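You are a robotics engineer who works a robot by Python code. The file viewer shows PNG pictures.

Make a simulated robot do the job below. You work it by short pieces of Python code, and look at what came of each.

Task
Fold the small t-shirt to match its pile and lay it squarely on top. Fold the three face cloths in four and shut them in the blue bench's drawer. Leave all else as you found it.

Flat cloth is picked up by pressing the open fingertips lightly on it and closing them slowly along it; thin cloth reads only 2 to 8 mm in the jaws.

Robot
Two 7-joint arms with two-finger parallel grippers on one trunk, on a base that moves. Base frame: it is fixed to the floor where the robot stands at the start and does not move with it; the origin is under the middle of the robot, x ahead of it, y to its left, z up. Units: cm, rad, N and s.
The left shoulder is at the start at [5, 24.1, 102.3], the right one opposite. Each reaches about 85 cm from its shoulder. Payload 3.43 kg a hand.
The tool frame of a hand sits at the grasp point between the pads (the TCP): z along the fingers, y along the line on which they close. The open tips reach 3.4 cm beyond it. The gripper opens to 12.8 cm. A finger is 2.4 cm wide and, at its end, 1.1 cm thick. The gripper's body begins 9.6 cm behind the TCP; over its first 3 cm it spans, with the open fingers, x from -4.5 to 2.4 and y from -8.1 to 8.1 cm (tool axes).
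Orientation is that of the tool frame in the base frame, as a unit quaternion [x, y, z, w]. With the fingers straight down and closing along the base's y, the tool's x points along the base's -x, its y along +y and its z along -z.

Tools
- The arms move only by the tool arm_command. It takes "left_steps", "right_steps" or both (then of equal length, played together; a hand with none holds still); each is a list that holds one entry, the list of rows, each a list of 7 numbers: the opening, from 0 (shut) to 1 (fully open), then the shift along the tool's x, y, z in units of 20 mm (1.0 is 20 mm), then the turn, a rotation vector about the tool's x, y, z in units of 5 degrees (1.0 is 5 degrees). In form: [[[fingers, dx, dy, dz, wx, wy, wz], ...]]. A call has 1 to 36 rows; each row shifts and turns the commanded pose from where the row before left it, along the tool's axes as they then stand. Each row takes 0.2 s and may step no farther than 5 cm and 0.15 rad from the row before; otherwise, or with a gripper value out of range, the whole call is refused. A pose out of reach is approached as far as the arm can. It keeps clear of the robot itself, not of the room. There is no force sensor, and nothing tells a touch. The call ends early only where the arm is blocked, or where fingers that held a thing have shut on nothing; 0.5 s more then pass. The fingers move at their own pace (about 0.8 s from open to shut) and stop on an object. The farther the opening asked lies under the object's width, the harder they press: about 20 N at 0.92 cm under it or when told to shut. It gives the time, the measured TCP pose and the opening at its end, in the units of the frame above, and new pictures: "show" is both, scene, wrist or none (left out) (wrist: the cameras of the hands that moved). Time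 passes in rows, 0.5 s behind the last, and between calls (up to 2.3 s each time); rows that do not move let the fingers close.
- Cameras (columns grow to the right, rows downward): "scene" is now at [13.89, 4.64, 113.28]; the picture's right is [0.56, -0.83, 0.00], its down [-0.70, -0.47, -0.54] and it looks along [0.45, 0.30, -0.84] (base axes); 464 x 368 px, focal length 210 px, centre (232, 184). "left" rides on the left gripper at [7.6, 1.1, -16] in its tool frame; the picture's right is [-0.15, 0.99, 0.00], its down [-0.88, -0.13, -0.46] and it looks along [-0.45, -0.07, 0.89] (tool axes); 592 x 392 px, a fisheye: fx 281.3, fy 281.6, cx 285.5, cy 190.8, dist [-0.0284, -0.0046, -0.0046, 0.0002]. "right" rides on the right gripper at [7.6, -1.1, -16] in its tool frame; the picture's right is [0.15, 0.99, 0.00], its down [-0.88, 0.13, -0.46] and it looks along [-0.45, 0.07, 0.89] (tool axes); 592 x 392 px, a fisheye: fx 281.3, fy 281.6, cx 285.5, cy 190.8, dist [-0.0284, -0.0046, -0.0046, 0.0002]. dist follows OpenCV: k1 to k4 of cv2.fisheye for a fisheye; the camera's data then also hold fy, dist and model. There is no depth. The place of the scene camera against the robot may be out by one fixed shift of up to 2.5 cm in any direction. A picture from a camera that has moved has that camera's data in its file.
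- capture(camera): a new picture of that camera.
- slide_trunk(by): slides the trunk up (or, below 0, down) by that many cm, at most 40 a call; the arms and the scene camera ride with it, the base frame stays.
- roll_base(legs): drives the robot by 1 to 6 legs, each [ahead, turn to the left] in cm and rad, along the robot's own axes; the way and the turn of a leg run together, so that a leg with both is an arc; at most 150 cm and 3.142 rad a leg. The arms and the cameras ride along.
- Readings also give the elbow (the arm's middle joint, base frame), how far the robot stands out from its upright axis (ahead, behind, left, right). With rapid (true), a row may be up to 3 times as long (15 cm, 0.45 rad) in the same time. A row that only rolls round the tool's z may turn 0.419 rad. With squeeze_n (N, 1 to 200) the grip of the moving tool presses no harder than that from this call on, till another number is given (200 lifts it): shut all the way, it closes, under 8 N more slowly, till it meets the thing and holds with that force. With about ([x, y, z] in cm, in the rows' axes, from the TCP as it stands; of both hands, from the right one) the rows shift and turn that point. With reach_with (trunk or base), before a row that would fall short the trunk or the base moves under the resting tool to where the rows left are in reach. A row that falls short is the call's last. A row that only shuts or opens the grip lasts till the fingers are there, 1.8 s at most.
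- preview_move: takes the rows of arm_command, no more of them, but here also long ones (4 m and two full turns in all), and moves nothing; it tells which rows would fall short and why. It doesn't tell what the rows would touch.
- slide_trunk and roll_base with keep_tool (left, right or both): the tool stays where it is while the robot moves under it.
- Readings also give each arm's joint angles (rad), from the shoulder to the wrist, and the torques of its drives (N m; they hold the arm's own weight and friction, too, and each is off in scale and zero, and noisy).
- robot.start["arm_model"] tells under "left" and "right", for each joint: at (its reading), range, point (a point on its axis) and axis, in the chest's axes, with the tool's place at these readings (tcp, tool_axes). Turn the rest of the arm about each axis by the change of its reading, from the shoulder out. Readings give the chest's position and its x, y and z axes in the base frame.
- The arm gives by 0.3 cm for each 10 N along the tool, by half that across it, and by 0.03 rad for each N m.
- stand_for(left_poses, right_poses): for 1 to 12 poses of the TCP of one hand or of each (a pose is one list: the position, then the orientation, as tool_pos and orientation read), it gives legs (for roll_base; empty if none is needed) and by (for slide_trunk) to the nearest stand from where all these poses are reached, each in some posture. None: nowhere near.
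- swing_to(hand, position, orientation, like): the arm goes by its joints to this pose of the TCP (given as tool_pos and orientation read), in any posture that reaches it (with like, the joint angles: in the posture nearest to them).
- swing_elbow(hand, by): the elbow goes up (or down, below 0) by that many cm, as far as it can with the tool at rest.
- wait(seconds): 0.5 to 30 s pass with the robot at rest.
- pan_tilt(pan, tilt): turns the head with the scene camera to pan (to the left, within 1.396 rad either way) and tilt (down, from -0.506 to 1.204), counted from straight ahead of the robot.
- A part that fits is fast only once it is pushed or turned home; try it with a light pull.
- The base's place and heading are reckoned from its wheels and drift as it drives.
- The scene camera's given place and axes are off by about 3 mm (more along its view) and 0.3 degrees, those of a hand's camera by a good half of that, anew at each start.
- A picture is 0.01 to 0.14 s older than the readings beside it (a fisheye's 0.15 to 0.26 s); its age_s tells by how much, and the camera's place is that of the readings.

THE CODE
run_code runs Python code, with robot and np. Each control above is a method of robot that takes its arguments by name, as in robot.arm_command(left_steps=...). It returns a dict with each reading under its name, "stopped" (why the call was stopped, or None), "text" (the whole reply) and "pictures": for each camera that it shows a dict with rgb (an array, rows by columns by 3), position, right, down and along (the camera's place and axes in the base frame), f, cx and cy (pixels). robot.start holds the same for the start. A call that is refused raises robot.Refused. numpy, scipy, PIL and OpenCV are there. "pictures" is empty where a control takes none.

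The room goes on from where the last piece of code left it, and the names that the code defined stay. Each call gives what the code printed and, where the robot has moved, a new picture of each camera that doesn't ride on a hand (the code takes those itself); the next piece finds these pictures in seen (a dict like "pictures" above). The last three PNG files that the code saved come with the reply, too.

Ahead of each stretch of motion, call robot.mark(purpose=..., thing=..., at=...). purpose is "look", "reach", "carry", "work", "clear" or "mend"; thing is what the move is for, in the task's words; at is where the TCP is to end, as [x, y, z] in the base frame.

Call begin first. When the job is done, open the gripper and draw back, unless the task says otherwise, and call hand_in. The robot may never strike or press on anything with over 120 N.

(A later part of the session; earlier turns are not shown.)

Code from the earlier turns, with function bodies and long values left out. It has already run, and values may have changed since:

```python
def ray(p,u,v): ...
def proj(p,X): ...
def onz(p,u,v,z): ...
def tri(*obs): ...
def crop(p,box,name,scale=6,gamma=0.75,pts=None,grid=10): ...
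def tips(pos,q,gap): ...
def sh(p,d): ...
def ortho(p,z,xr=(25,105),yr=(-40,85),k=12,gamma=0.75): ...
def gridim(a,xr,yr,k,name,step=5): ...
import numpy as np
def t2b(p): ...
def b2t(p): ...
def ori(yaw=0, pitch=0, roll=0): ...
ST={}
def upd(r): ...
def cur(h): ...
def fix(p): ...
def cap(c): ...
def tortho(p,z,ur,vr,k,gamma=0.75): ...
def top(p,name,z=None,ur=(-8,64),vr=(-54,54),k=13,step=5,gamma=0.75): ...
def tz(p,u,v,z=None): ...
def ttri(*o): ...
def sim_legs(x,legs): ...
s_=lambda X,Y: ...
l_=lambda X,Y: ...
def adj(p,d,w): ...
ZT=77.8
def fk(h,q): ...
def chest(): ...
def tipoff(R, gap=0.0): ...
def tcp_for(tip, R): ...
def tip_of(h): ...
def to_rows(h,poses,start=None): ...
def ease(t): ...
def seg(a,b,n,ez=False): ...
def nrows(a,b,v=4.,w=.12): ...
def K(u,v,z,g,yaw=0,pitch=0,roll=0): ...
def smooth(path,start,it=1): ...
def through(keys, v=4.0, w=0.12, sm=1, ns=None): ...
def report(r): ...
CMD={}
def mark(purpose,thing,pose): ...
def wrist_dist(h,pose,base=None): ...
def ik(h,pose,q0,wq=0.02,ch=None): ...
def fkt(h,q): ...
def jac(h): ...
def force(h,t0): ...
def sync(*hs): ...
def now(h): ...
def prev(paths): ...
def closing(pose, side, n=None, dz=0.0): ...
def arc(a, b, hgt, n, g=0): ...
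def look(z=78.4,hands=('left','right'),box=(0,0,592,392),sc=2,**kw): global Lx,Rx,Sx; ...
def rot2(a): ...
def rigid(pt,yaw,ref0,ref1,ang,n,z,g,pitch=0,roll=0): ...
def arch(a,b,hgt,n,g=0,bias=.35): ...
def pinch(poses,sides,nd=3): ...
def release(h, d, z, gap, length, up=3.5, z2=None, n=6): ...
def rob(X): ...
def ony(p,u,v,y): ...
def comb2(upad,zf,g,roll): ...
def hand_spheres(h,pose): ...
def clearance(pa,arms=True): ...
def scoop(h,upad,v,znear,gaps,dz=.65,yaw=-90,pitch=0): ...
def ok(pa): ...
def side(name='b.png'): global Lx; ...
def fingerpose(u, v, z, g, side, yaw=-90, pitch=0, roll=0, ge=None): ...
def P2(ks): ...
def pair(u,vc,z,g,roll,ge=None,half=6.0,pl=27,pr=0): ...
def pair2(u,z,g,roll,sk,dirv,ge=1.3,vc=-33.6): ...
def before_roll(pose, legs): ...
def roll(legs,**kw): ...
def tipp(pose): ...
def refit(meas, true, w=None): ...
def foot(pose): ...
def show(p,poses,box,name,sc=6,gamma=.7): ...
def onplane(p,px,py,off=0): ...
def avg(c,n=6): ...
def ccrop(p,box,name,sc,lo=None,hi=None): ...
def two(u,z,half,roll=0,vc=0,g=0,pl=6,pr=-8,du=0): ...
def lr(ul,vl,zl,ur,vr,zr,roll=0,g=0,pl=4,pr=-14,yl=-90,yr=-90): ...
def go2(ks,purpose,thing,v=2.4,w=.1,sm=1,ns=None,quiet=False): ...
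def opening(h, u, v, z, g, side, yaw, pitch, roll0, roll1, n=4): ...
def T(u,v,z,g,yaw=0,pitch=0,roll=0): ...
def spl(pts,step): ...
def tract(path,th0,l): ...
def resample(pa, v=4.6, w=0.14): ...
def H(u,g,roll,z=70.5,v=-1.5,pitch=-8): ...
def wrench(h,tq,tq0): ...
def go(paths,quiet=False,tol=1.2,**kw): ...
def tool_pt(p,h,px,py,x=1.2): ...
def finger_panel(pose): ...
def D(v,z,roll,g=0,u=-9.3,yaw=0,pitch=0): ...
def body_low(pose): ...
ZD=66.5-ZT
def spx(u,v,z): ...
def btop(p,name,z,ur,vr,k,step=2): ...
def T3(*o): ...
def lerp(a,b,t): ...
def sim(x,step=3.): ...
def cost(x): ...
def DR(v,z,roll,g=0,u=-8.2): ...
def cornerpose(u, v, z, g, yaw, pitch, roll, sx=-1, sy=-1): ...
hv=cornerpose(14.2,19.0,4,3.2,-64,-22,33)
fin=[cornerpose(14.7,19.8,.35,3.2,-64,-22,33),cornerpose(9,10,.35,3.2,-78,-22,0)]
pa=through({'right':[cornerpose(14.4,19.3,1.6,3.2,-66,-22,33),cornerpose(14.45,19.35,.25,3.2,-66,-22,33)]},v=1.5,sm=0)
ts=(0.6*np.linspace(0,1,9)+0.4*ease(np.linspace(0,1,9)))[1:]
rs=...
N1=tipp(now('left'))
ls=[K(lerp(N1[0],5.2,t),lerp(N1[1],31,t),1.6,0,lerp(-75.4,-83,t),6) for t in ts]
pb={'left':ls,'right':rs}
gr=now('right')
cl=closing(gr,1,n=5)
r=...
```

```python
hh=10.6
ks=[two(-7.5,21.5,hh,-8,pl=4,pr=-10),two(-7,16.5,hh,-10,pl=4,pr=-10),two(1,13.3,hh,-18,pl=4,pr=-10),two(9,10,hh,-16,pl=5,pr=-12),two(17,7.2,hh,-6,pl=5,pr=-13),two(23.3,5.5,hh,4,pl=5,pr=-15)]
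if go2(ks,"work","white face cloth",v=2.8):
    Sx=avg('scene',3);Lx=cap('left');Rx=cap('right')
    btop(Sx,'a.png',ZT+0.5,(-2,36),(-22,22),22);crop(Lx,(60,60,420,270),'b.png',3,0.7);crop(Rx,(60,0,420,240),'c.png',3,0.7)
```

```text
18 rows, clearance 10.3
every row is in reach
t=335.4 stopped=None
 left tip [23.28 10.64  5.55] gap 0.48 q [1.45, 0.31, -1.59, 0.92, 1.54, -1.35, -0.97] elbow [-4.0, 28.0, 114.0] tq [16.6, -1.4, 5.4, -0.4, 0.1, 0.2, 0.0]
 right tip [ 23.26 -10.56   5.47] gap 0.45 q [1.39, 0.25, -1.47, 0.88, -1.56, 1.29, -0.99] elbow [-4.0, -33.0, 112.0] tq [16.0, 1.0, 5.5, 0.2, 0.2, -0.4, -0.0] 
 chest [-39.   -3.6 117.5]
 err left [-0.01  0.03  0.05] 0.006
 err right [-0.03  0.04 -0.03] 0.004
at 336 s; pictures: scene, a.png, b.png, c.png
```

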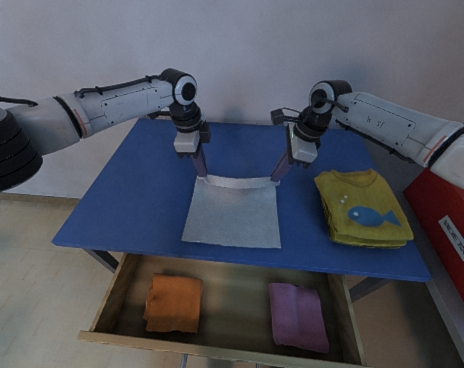

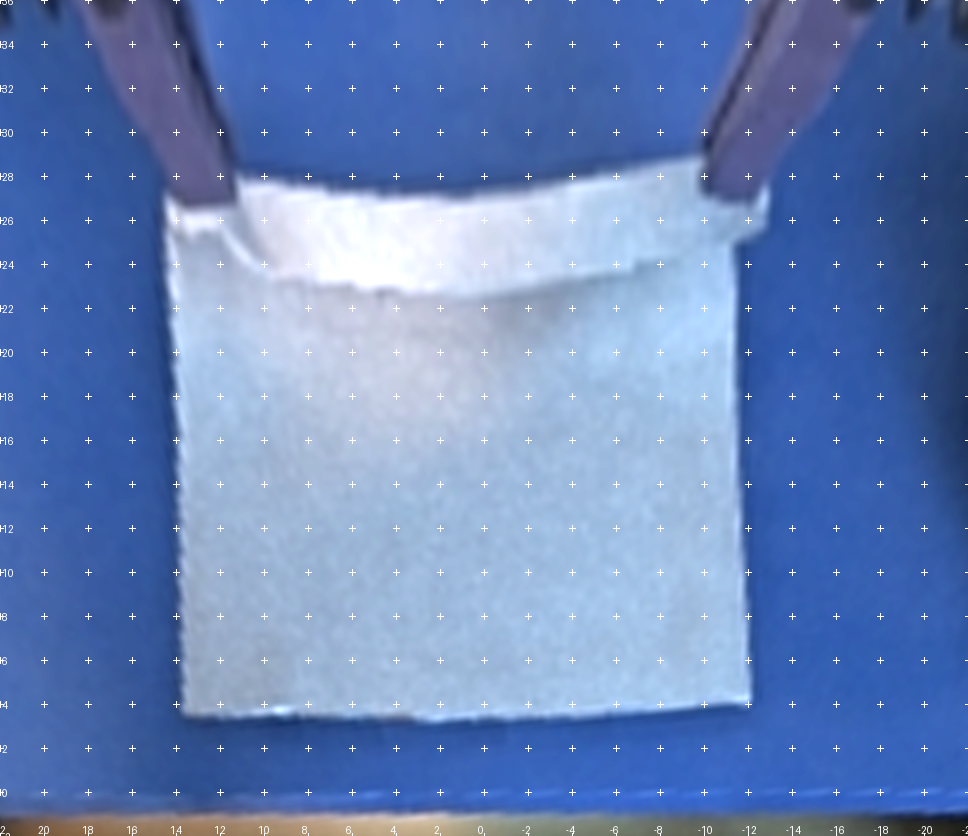

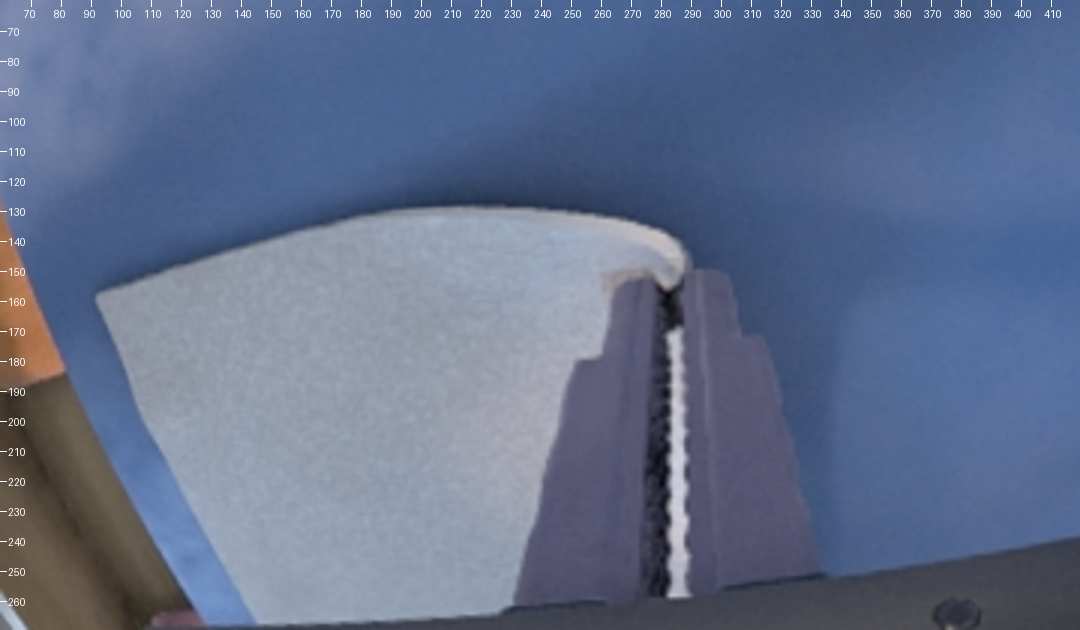

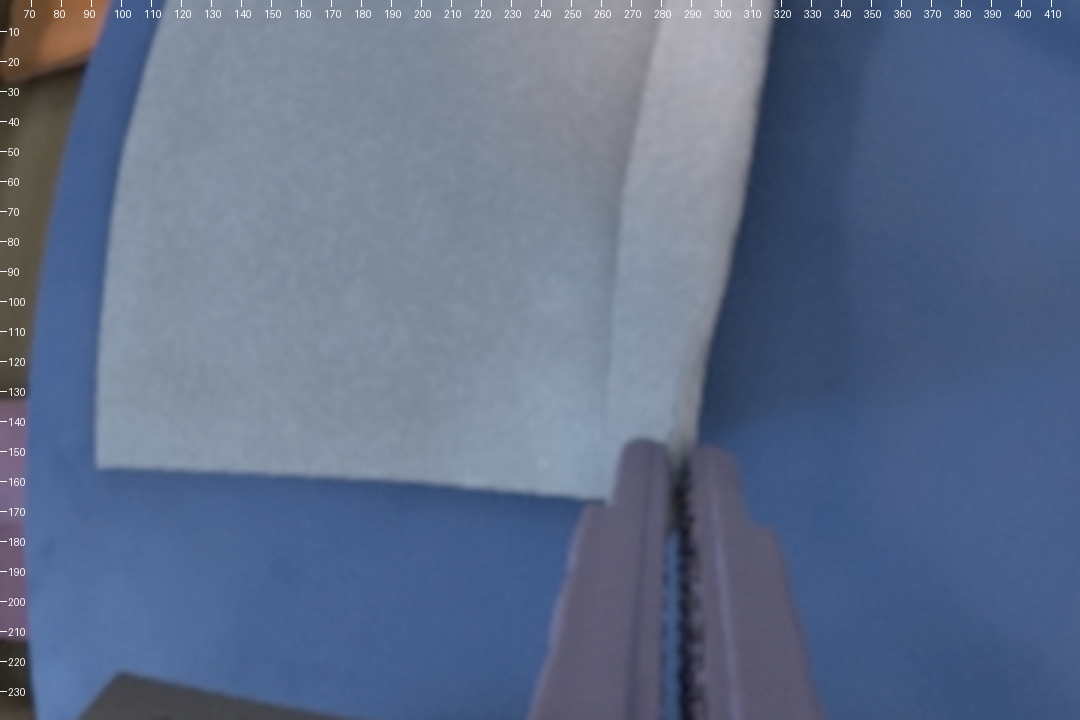

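```python
print(tz(Lx,91.5,158.5,ZT+.5),tz(Rx,91.5,155,ZT+.5))
ks=[lr(20.5,10.9,8,20.7,-10.55,7.8,0,pl=4,pr=-14),lr(16,11.2,9,16.5,-10.55,8.6,-8,pl=3,pr=-14),lr(11.3,11.4,7.5,12.2,-10.55,7.1,-17,pl=3,pr=-14),lr(7.8,11.45,4,9.0,-10.55,4,-25,pl=3,pr=-14)]
if go2(ks,"work","white face cloth",v=2.4):
    Sx=avg('scene',3);Lx=cap('left');Rx=cap('right')
    btop(Sx,'a.png',ZT+0.5,(-2,28),(-20,20),24);ccrop(Lx,(150,60,450,260),'b.png',4);ccrop(Rx,(150,0,450,240),'c.png',4)
```

```text
[ 3.3  13.13 78.3 ] [  3.7  -12.39  78.3 ]
8 rows, clearance 12.1
every row is in reach
t=337.8 stopped=None
 left tip [ 7.67 11.4   4.03] gap 0.48 q [1.37, 0.38, -1.58, 1.06, 1.76, -1.71, -0.87] elbow [-5.0, 30.0, 112.0] tq [16.0, -0.5, 5.9, 0.0, 0.3, -0.3, 0.1]
 right tip [  8.86 -10.45   3.95] gap 0.43 q [1.31, 0.27, -1.47, 0.95, -1.34, 1.63, -0.85] elbow [-5.0, -34.0, 110.0] tq [15.5, 0.6, 6.5, 0.5, 0.5, 0.2, -0.0] 
 chest [-38.9  -3.6 117.5]
 err left [-0.13 -0.08  0.03] 0.006
 err right [-0.15  0.08 -0.05] 0.002
at 338 s; pictures: scene, a.png, b.png, c.png
```

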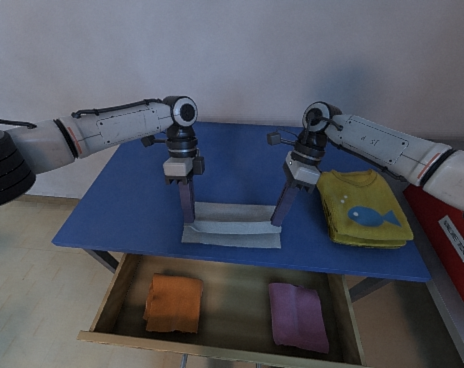

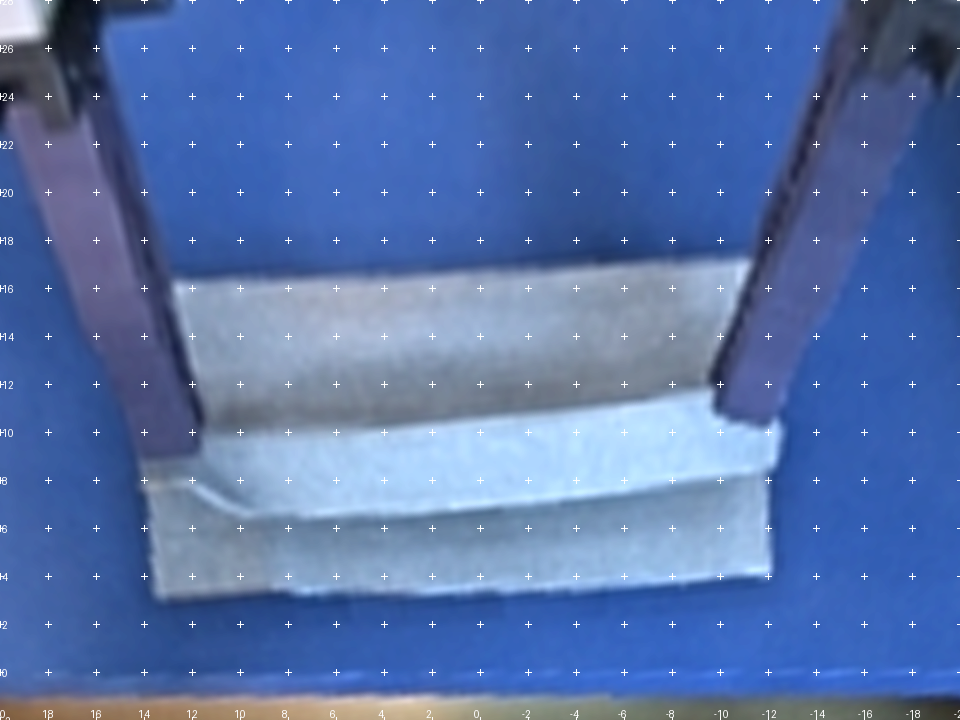

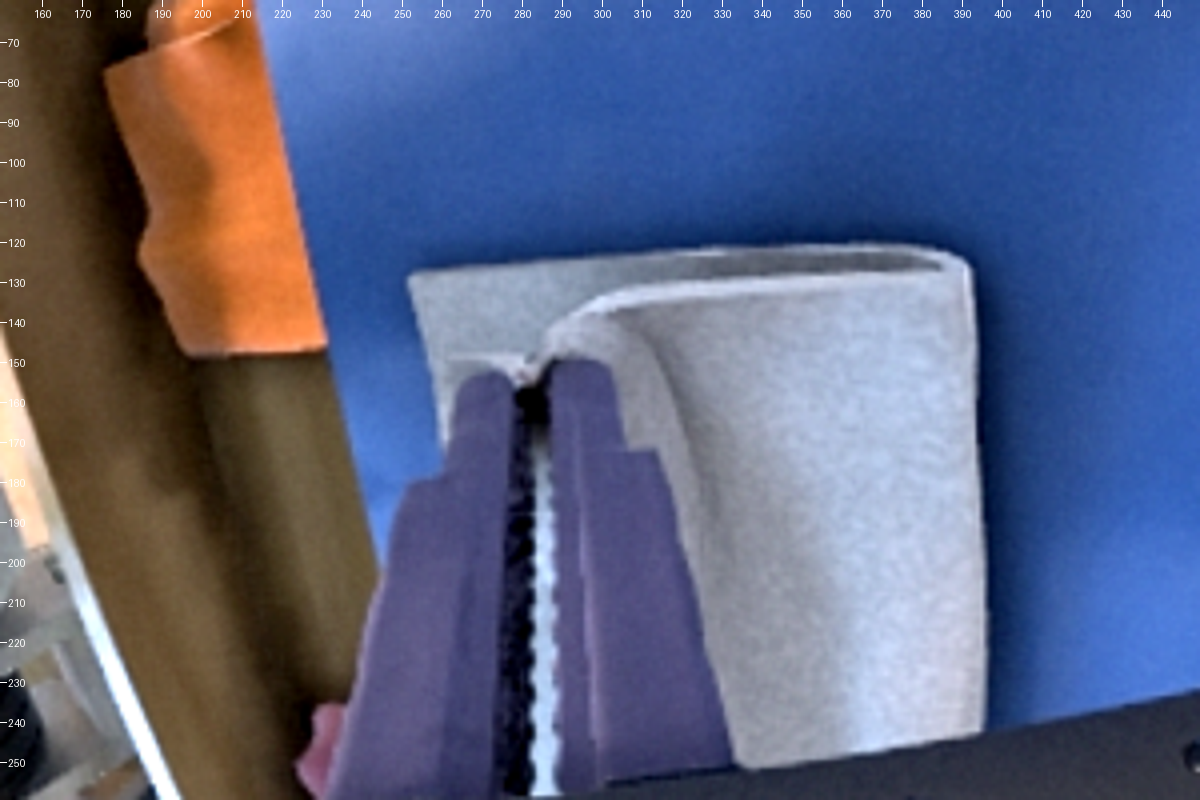

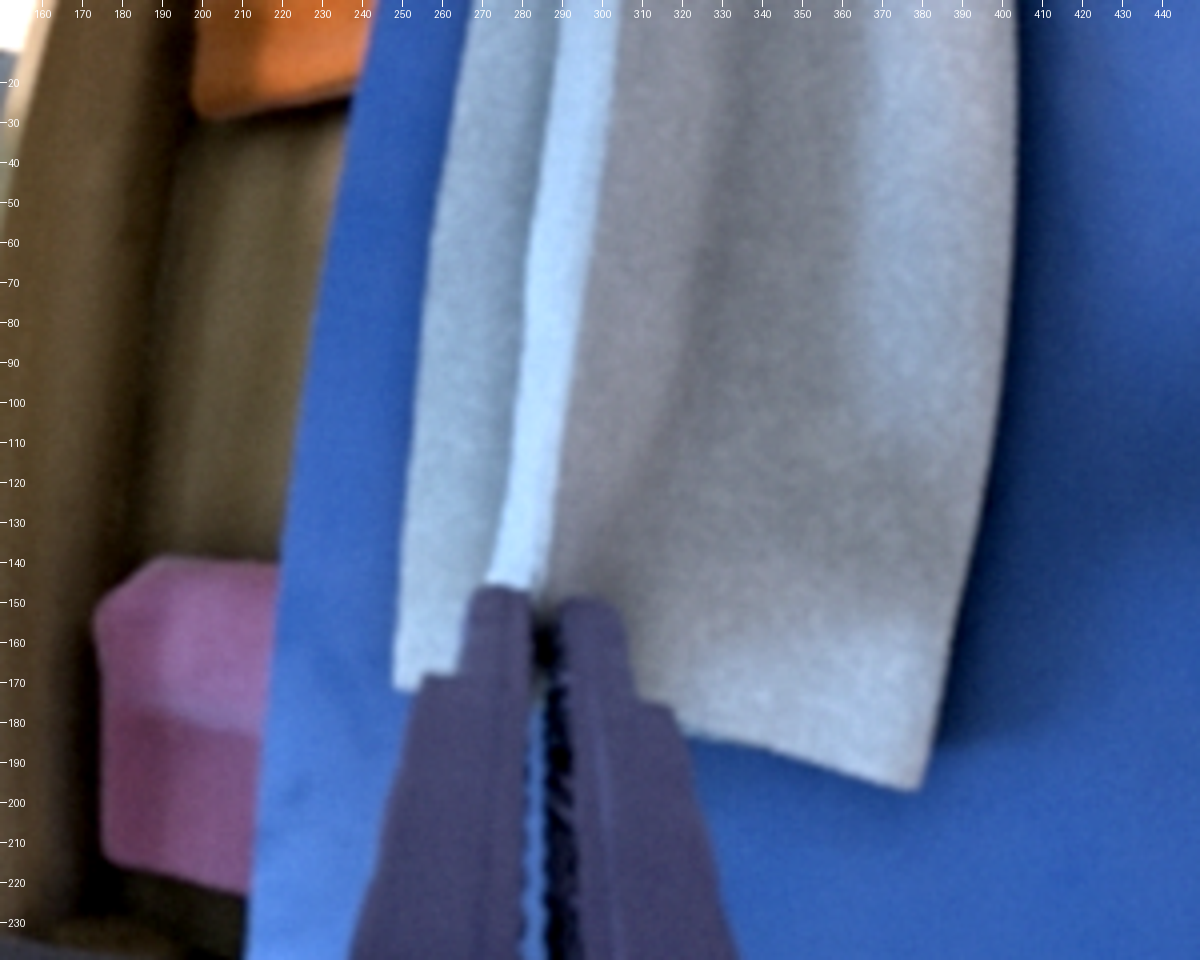

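```python
l=[K(6.4,11.45,2.9,0,-90,3,-27),K(6.35,11.45,1.9,0,-90,3,-25),fingerpose(6.8,11.45,.95,0,1,-90,2,-13,ge=.5),fingerpose(6.8,11.45,.88,0,1,-90,2,2,ge=.5)]
r=[K(7.6,-10.55,2.9,0,-90,-13,-27),K(7.55,-10.55,1.9,0,-90,-12,-25),fingerpose(8.0,-10.55,.95,0,1,-90,-10,-13,ge=.45),fingerpose(8.0,-10.55,.88,0,1,-90,-9,2,ge=.45)]
pa=through({'left':l,'right':r},v=1.4,w=.135,sm=0)
for t in np.linspace(0,1,6)[1:]:
    pa['left'].append(fingerpose(6.8,11.45+.25*t,.86,lerp(.5,3.2,t),1,-90,2,lerp(2,1,t)))
    pa['right'].append(fingerpose(8.0,-10.55-.25*t,.86,lerp(.45,3.3,t),1,-90,-9,lerp(2,1,t)))
if ok(pa):
    mark("work","white face cloth",pa['left'][-1]);go(pa)
    Sx=avg('scene',3);Lx=cap('left');Rx=cap('right')
    btop(Sx,'a.png',ZT+0.8,(-2,24),(-20,20),24);ccrop(Lx,(150,60,450,260),'b.png',4);ccrop(Rx,(150,0,450,260),'c.png',4)
```

```text
every row is in reach
t=340.8 stopped=None
 left tip [ 5.18 11.63  1.  ] gap 3.17 q [1.36, 0.68, -1.67, 1.8, 1.34, -1.34, -0.42] elbow [-9.0, 38.0, 112.0] tq [11.8, -0.0, 5.0, 0.3, 0.2, -0.4, 0.1]
 right tip [  6.3  -10.74   0.93] gap 3.30 q [1.3, 0.53, -1.6, 1.7, -1.78, 1.28, -0.4] elbow [-7.0, -42.0, 110.0] tq [10.7, 1.4, 6.3, 0.6, 0.1, 0.3, -0.1] 
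 chest [-39.   -3.6 117.5]
 err left [-0.03 -0.09  0.16] 0.007
 err right [-0.07  0.04  0.1 ] 0.005
at 341 s; pictures: scene, a.png, b.png, c.png
```

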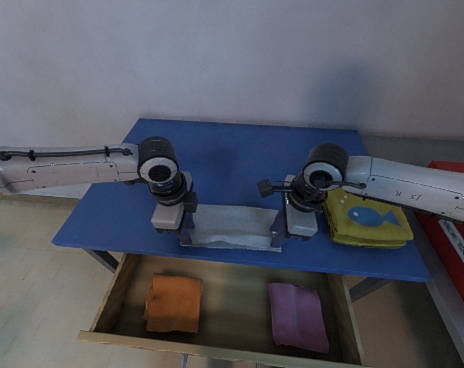

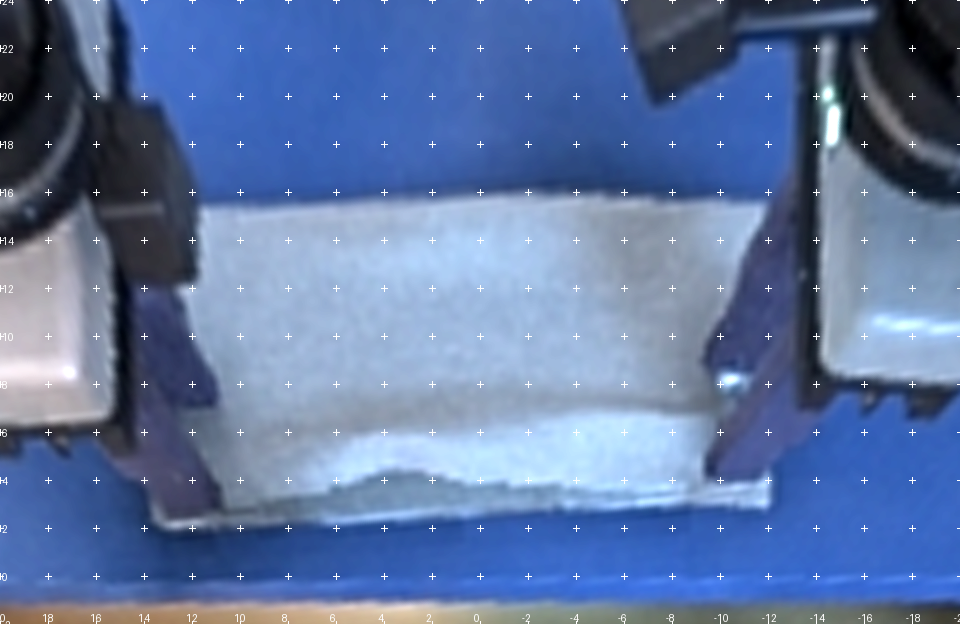

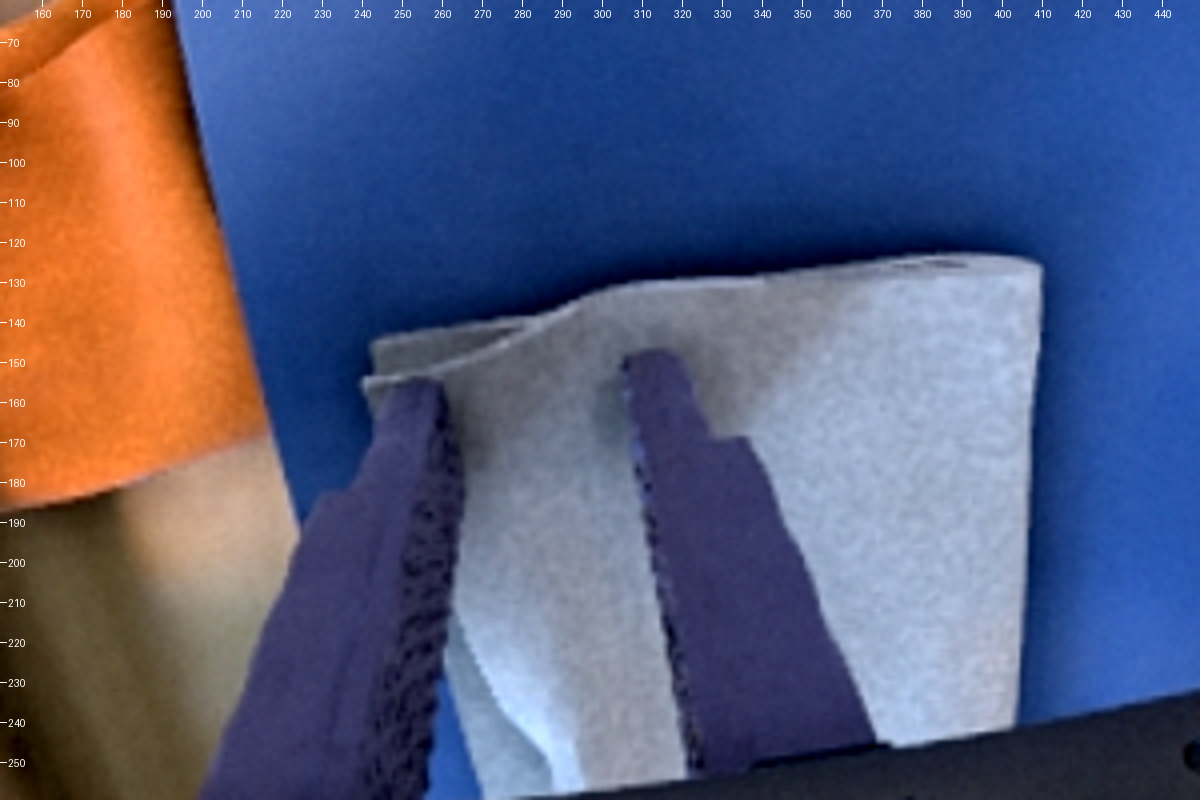

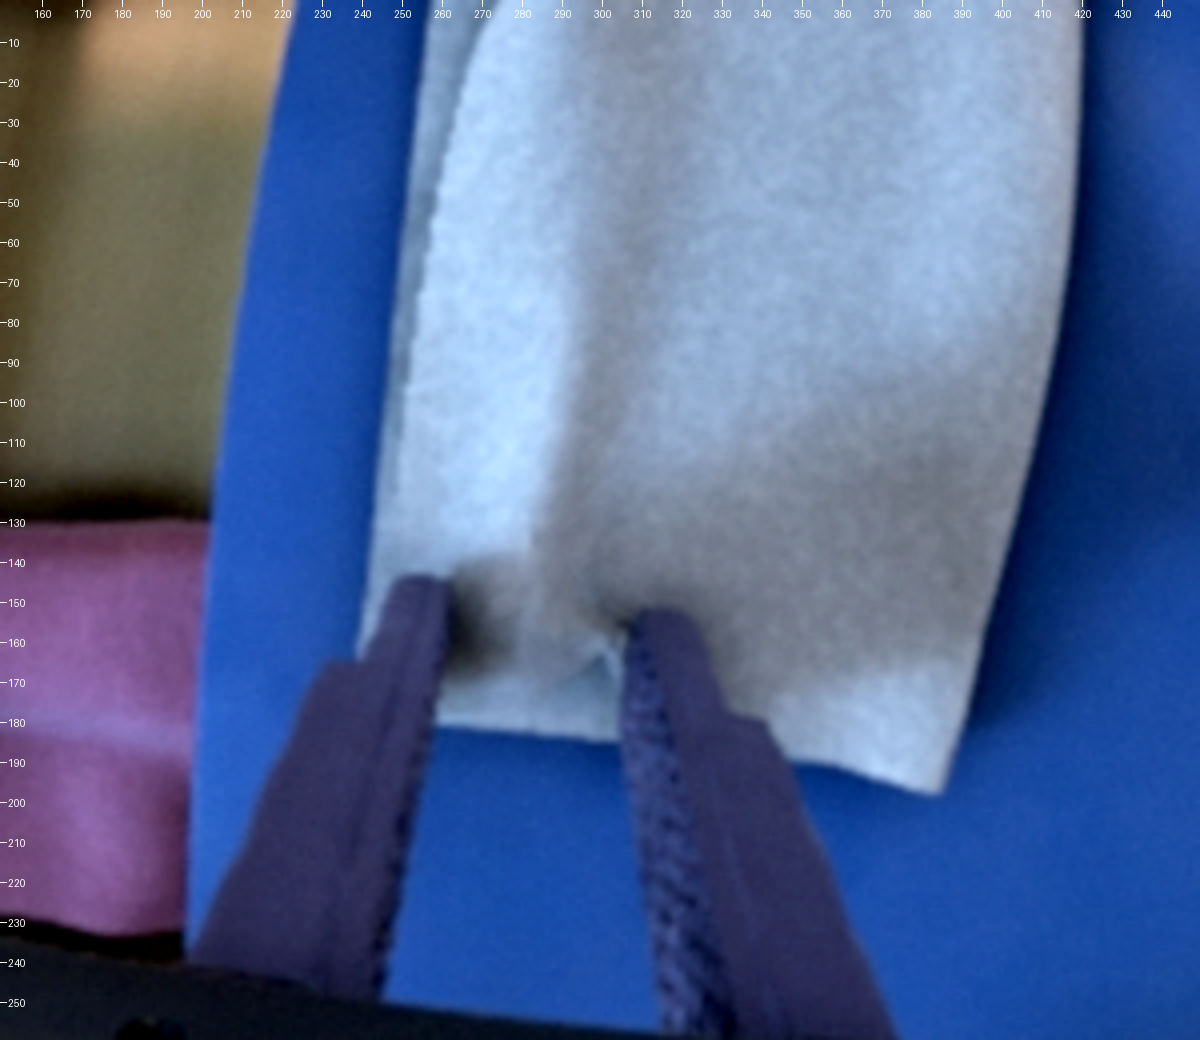

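```python
l=[K(5.2,11.8,3.6,3.2,-92,2),K(4,17,8,2,-115,2),K(0,23,9,.6,-150,0),K(-4,25,9,0,-178,-4)]
r=[K(6.3,-10.7,3.6,3.6,-88,-9),K(7.2,-7.5,6.5,5,-60,-6),K(8.8,-2,7,6.6,-24,-2),K(9.5,0.5,6,7,2,0)]
if go2(list(zip(l,r)),"reach","white face cloth",v=3.6,w=.135):
    Sx=avg('scene',3);Rx=avg('right',2)
    btop(Rx,'a.png',ZT+1.0,(-2,22),(-18,18),26);btop(Sx,'b.png',ZT+1.0,(-2,22),(-18,18),26)
```

```text
14 rows, clearance 10.7
every row is in reach
t=344.2 stopped=None
 left tip [-4.08 24.91  9.03] gap 0.00 q [1.5, 1.27, -1.65, 2.3, 1.4, -1.44, -2.06] elbow [-23.0, 50.0, 117.0] tq [8.0, -0.7, 5.8, -0.2, 0.0, 0.1, 0.1]
 right tip [9.42 0.55 5.89] gap 7.00 q [1.45, 0.03, -1.63, 1.22, -1.66, 1.48, -1.97] elbow [-3.0, -26.0, 114.0] tq [14.6, 0.4, 6.6, 0.6, 0.0, 0.0, 0.0] 
 chest [-38.9  -3.6 117.8]
 err left [-0.07 -0.1   0.03] 0.003
 err right [-0.07  0.05 -0.11] 0.005
at 344 s; pictures: scene, a.png, b.png
```

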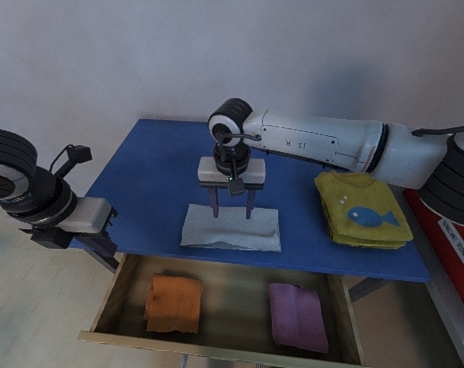

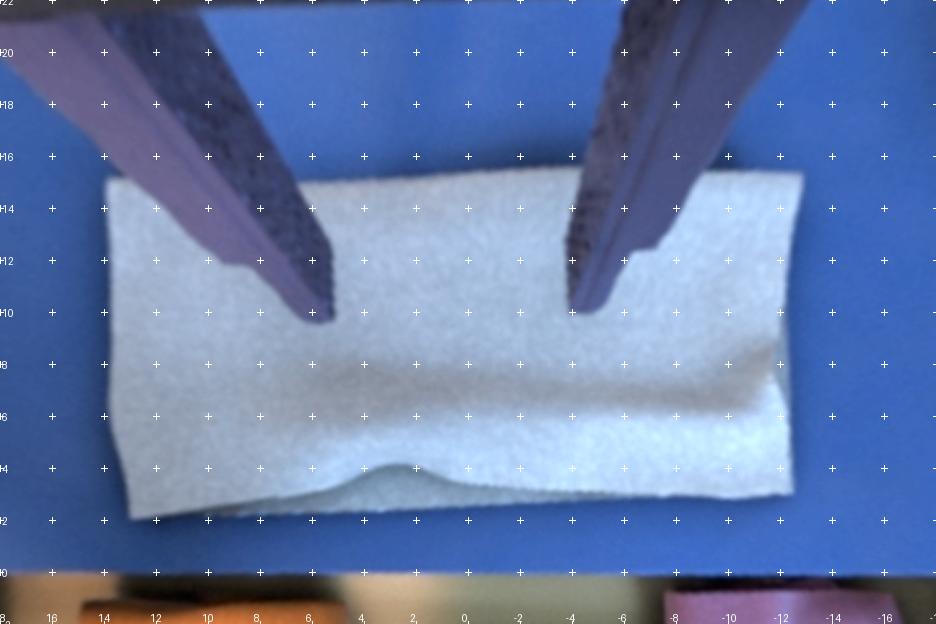

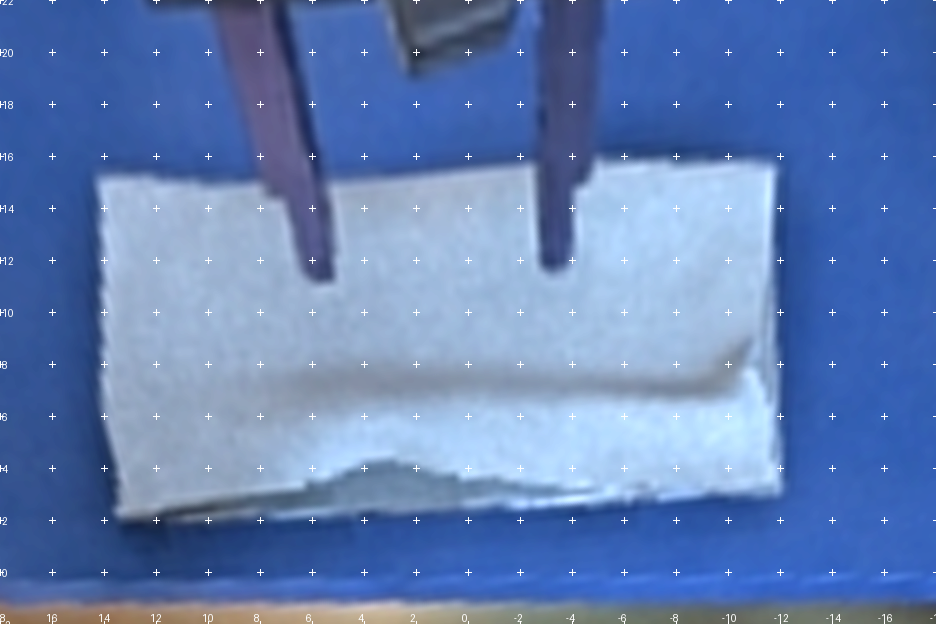

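```python
import inspect
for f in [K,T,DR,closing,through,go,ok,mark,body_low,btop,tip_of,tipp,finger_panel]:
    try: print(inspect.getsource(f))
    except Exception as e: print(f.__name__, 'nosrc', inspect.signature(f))
print(tip_of('right'), tip_of('left'))
p=avg('scene',3)
btop(p,'b.png',77.8,(-25,35),(-45,35),10) if False else None
from PIL import Image
Image.fromarray(p['rgb'].astype('uint8')).resize((928,736)).save('s.png')
r=robot.capture(camera='right')
Image.fromarray(r['pictures']['right']['rgb']).save('r.png')
```

```text
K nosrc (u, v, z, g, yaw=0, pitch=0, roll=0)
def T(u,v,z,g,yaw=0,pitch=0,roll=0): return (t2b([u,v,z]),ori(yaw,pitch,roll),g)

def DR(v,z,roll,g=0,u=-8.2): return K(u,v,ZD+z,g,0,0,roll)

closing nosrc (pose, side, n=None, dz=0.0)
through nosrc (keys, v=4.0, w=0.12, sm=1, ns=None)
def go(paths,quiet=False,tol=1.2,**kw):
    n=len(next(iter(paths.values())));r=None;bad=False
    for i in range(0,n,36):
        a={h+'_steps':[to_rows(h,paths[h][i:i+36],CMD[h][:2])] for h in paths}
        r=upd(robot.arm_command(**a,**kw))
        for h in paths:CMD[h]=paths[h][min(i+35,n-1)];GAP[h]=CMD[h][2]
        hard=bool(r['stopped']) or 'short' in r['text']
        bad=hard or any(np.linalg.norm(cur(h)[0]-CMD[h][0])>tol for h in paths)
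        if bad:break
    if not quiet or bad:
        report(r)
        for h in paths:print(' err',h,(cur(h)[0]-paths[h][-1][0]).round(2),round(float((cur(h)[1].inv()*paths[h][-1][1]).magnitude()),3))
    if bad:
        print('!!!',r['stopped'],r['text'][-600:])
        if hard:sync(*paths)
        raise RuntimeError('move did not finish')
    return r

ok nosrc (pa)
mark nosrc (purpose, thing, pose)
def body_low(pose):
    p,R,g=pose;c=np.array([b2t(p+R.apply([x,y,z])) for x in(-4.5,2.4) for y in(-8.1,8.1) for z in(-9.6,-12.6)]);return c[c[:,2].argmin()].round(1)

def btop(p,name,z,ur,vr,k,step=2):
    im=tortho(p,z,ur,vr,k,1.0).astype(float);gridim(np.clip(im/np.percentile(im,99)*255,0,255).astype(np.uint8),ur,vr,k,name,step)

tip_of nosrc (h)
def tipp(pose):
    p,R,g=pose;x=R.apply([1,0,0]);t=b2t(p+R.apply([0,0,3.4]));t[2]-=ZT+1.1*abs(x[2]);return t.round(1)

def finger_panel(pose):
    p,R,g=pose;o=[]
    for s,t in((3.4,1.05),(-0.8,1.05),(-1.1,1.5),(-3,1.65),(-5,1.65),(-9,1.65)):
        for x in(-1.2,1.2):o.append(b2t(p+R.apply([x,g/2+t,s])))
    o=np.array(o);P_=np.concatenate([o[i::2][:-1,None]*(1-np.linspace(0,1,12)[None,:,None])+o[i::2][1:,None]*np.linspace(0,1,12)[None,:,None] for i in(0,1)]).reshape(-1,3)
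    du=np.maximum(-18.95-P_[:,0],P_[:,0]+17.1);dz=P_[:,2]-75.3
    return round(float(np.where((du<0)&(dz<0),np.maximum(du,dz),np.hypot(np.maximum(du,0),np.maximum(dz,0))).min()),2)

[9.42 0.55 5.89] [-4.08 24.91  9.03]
at 344 s; pictures: s.png, r.png
```

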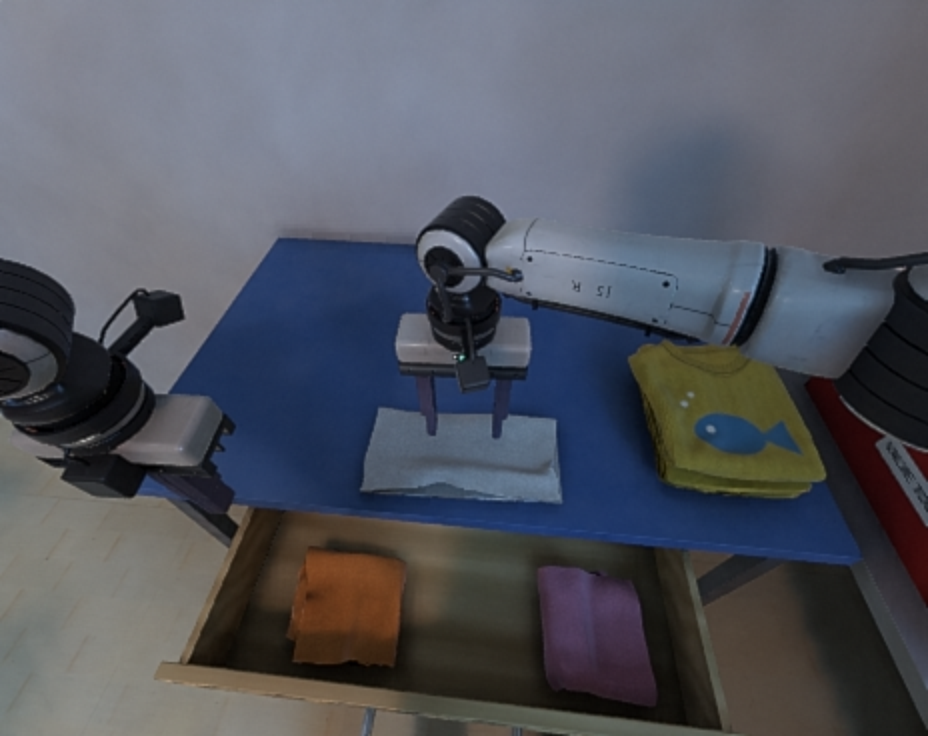

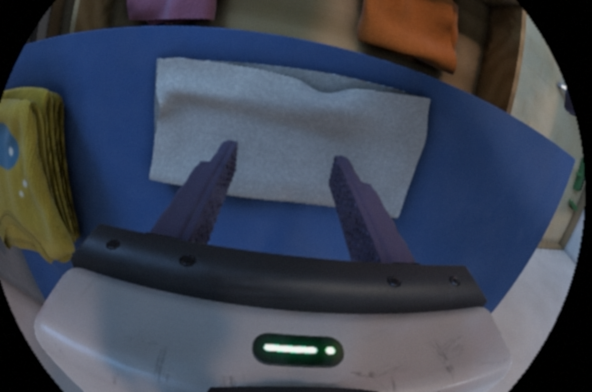

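```python
gr=K(9.4,0.6,.65,7,2)
pa=through({'right':[K(9.4,0.6,2.6,7,2),gr]},v=2.0)
print(len(pa['right']),ok(pa))
mark('reach','white face cloth',gr)
go(pa)
r=go({'right':closing(gr,0,n=8)})
p=robot.capture(camera='right')['pictures']['right']
Image.fromarray(p['rgb']).save('r.png')
```

```text
every row is in reach
3 True
t=345.3 stopped=None
 left tip [-4.1  24.89  9.07] gap 0.00 q [1.5, 1.27, -1.65, 2.3, 1.4, -1.44, -2.06] elbow [-23.0, 50.0, 117.0] tq [7.8, -0.4, 5.8, 0.5, 0.0, 0.1, 0.0]
 right tip [9.31 0.66 0.86] gap 7.00 q [1.37, 0.0, -1.68, 1.16, -1.71, 1.39, -1.99] elbow [-4.0, -26.0, 111.0] tq [10.5, -0.7, 4.6, -0.0, -0.2, -0.3, -0.0] 
 chest [-39.   -3.6 117.8]
 err right [-0.09  0.06  0.21] 0.003
t=349.0 stopped=None
 left tip [-4.12 24.9   9.1 ] gap 0.00 q [1.51, 1.27, -1.65, 2.3, 1.4, -1.44, -2.06] elbow [-23.0, 50.0, 117.0] tq [7.9, -0.2, 5.8, 0.2, -0.0, 0.2, 0.1]
 right tip [9.33 0.7  0.91] gap 1.00 q [1.37, 0.01, -1.68, 1.17, -1.72, 1.39, -1.99] elbow [-4.0, -26.0, 111.0] tq [10.5, 0.3, 4.4, -0.5, -0.2, -0.1, -0.1] 
 chest [-39.   -3.6 117.8]
 err right [-0.09  0.09  0.26] 0.005
at 349 s; pictures: scene, r.png
```

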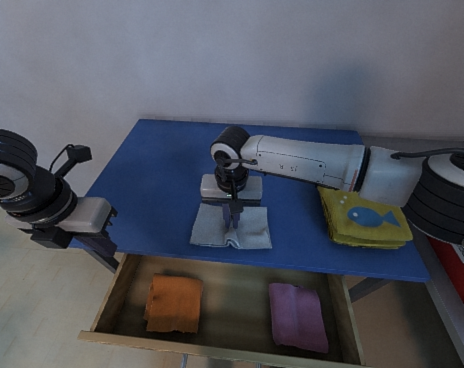

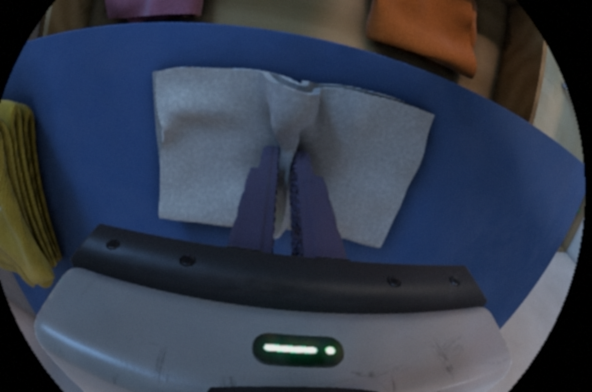

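```python
print(ZD)
keys=[K(9.4,0.6,14,0,2),K(3,1.2,15.5,0,1,0,15),K(-5,2,12,0,0,0,32),DR(3,17,40),DR(4.6,13.2,42)]
pa=through({'right':keys},ns=[4,3,3,3,3])
print(len(pa['right']),ok(pa))
for q in pa['right']:print(tipp(q),body_low(q))
```

```text
-11.299999999999997
every row is in reach
16 True
[9.4 0.6 4. ] [14.2 -7.3 94.8]
[9.4 0.6 7.3] [14.2 -7.3 98.1]
[ 9.4  0.6 10.7] [ 14.2  -7.3 101.5]
[ 8.9  0.6 13.3] [ 13.6  -7.4 104.1]
[ 7.3  0.8 14.5] [  5.1  -8.5 104.5]
[ 5.1  1.  15. ] [  3.   -9.3 104.2]
[ 2.9  1.2 15.1] [  7.6  -9.9 103.3]
[ 0.3  1.5 14.3] [ -1.9 -10.7 101.4]
[-2.3  1.7 13.1] [ -4.7 -11.3  99. ]
[-4.6  2.1 11.8] [ -0.1 -11.7  96.3]
[-6.1  2.3  9.9] [ -1.6 -11.7  93.8]
[-7.1  2.7  7.8] [ -2.6 -11.7  91. ]
[-7.9  3.1  5.9] [ -3.4 -11.5  88.5]
[-8.2  3.5  4.4] [ -3.7 -11.1  86.8]
[-8.2  4.1  3.2] [ -3.7 -10.6  85.4]
[-8.2  4.6  1.9] [ -3.7 -10.1  83.9]
at 349 s; pictures: scene
```

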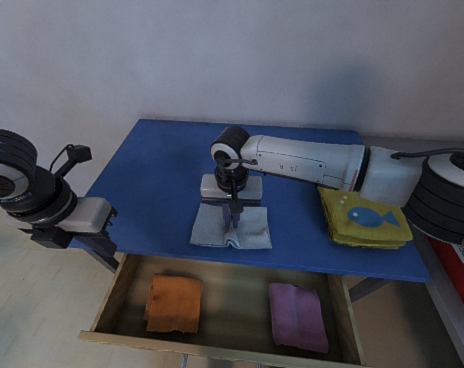

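```python
keys=[K(9.4,0.6,14,0,2),K(2,1.2,15.5,0,1,0,17),K(-7,2,13,0,0,0,34),DR(3,18,40),DR(4.6,13.2,42)]
pa=through({'right':keys},ns=[4,3,4,3,3])
assert ok(pa)
mark('carry','white face cloth',keys[-1])
go(pa)
p=avg('scene',3)
Image.fromarray(p['rgb'].astype('uint8')).resize((1392,1104),Image.BICUBIC).crop((300,450,1200,1104)).save('s.png')
Image.fromarray(robot.capture(camera='right')['pictures']['right']['rgb']).save('r.png')
Image.fromarray(robot.capture(camera='left')['pictures']['left']['rgb']).save('l.png')
```

```text
every row is in reach
t=352.9 stopped=None
 left tip [-4.08 24.9   9.09] gap 0.00 q [1.51, 1.27, -1.65, 2.3, 1.4, -1.45, -2.06] elbow [-23.0, 50.0, 117.0] tq [7.6, -0.4, 6.0, -0.2, -0.0, 0.2, 0.0]
 right tip [-8.28  4.62  1.83] gap 0.92 q [1.0, 0.58, -1.6, 2.07, -2.1, 0.78, -1.65] elbow [-11.0, -43.0, 103.0] tq [8.7, -0.4, 6.0, 3.5, 0.0, -1.0, 0.0] 
 chest [-38.9  -3.6 117.6]
 err right [-0.05  0.02 -0.06] 0.009
at 353 s; pictures: scene, s.png, r.png, l.png
```

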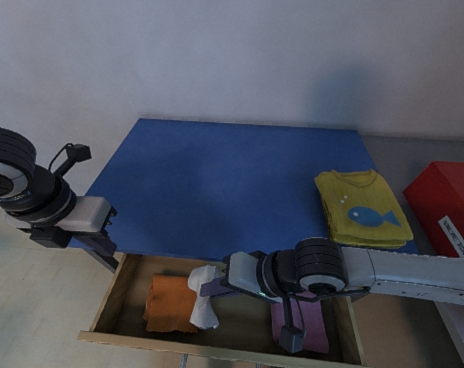

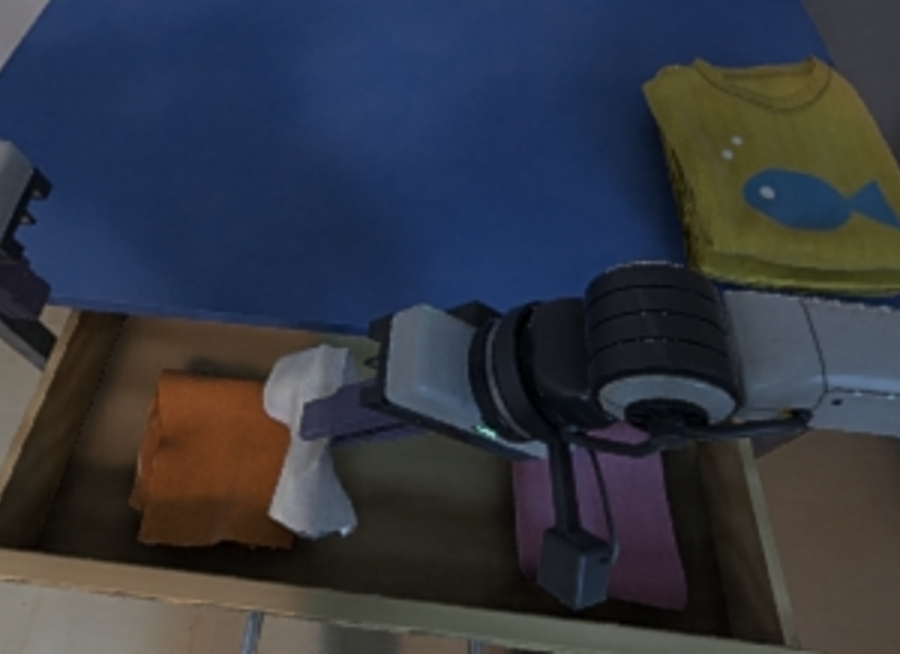

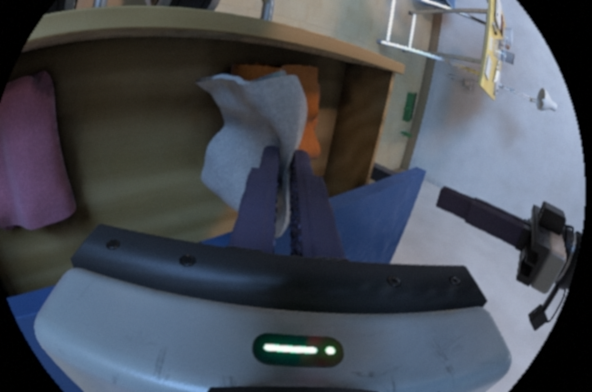

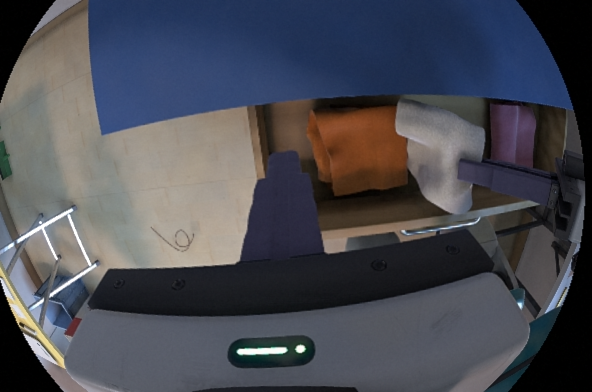

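```python
pl=avg('left',3);pr=avg('right',3)
def enl(p,box,k,name,g=0.75):
    im=p['rgb'].astype(float);x0,y0,x1,y1=box;c=im[y0:y1,x0:x1];c=(np.clip(c/np.percentile(c,99.5),0,1)**g*255).astype('uint8')
    Image.fromarray(c).resize(((x1-x0)*k,(y1-y0)*k),Image.BICUBIC).save(name)
enl(pl,(290,70,560,250),4,'l.png');enl(pr,(150,30,400,250),4,'r.png')
btop(pr,'t.png',67.5,(-20,2),(-16,24),24)
```

```text
at 353 s; pictures: l.png, r.png, t.png
```

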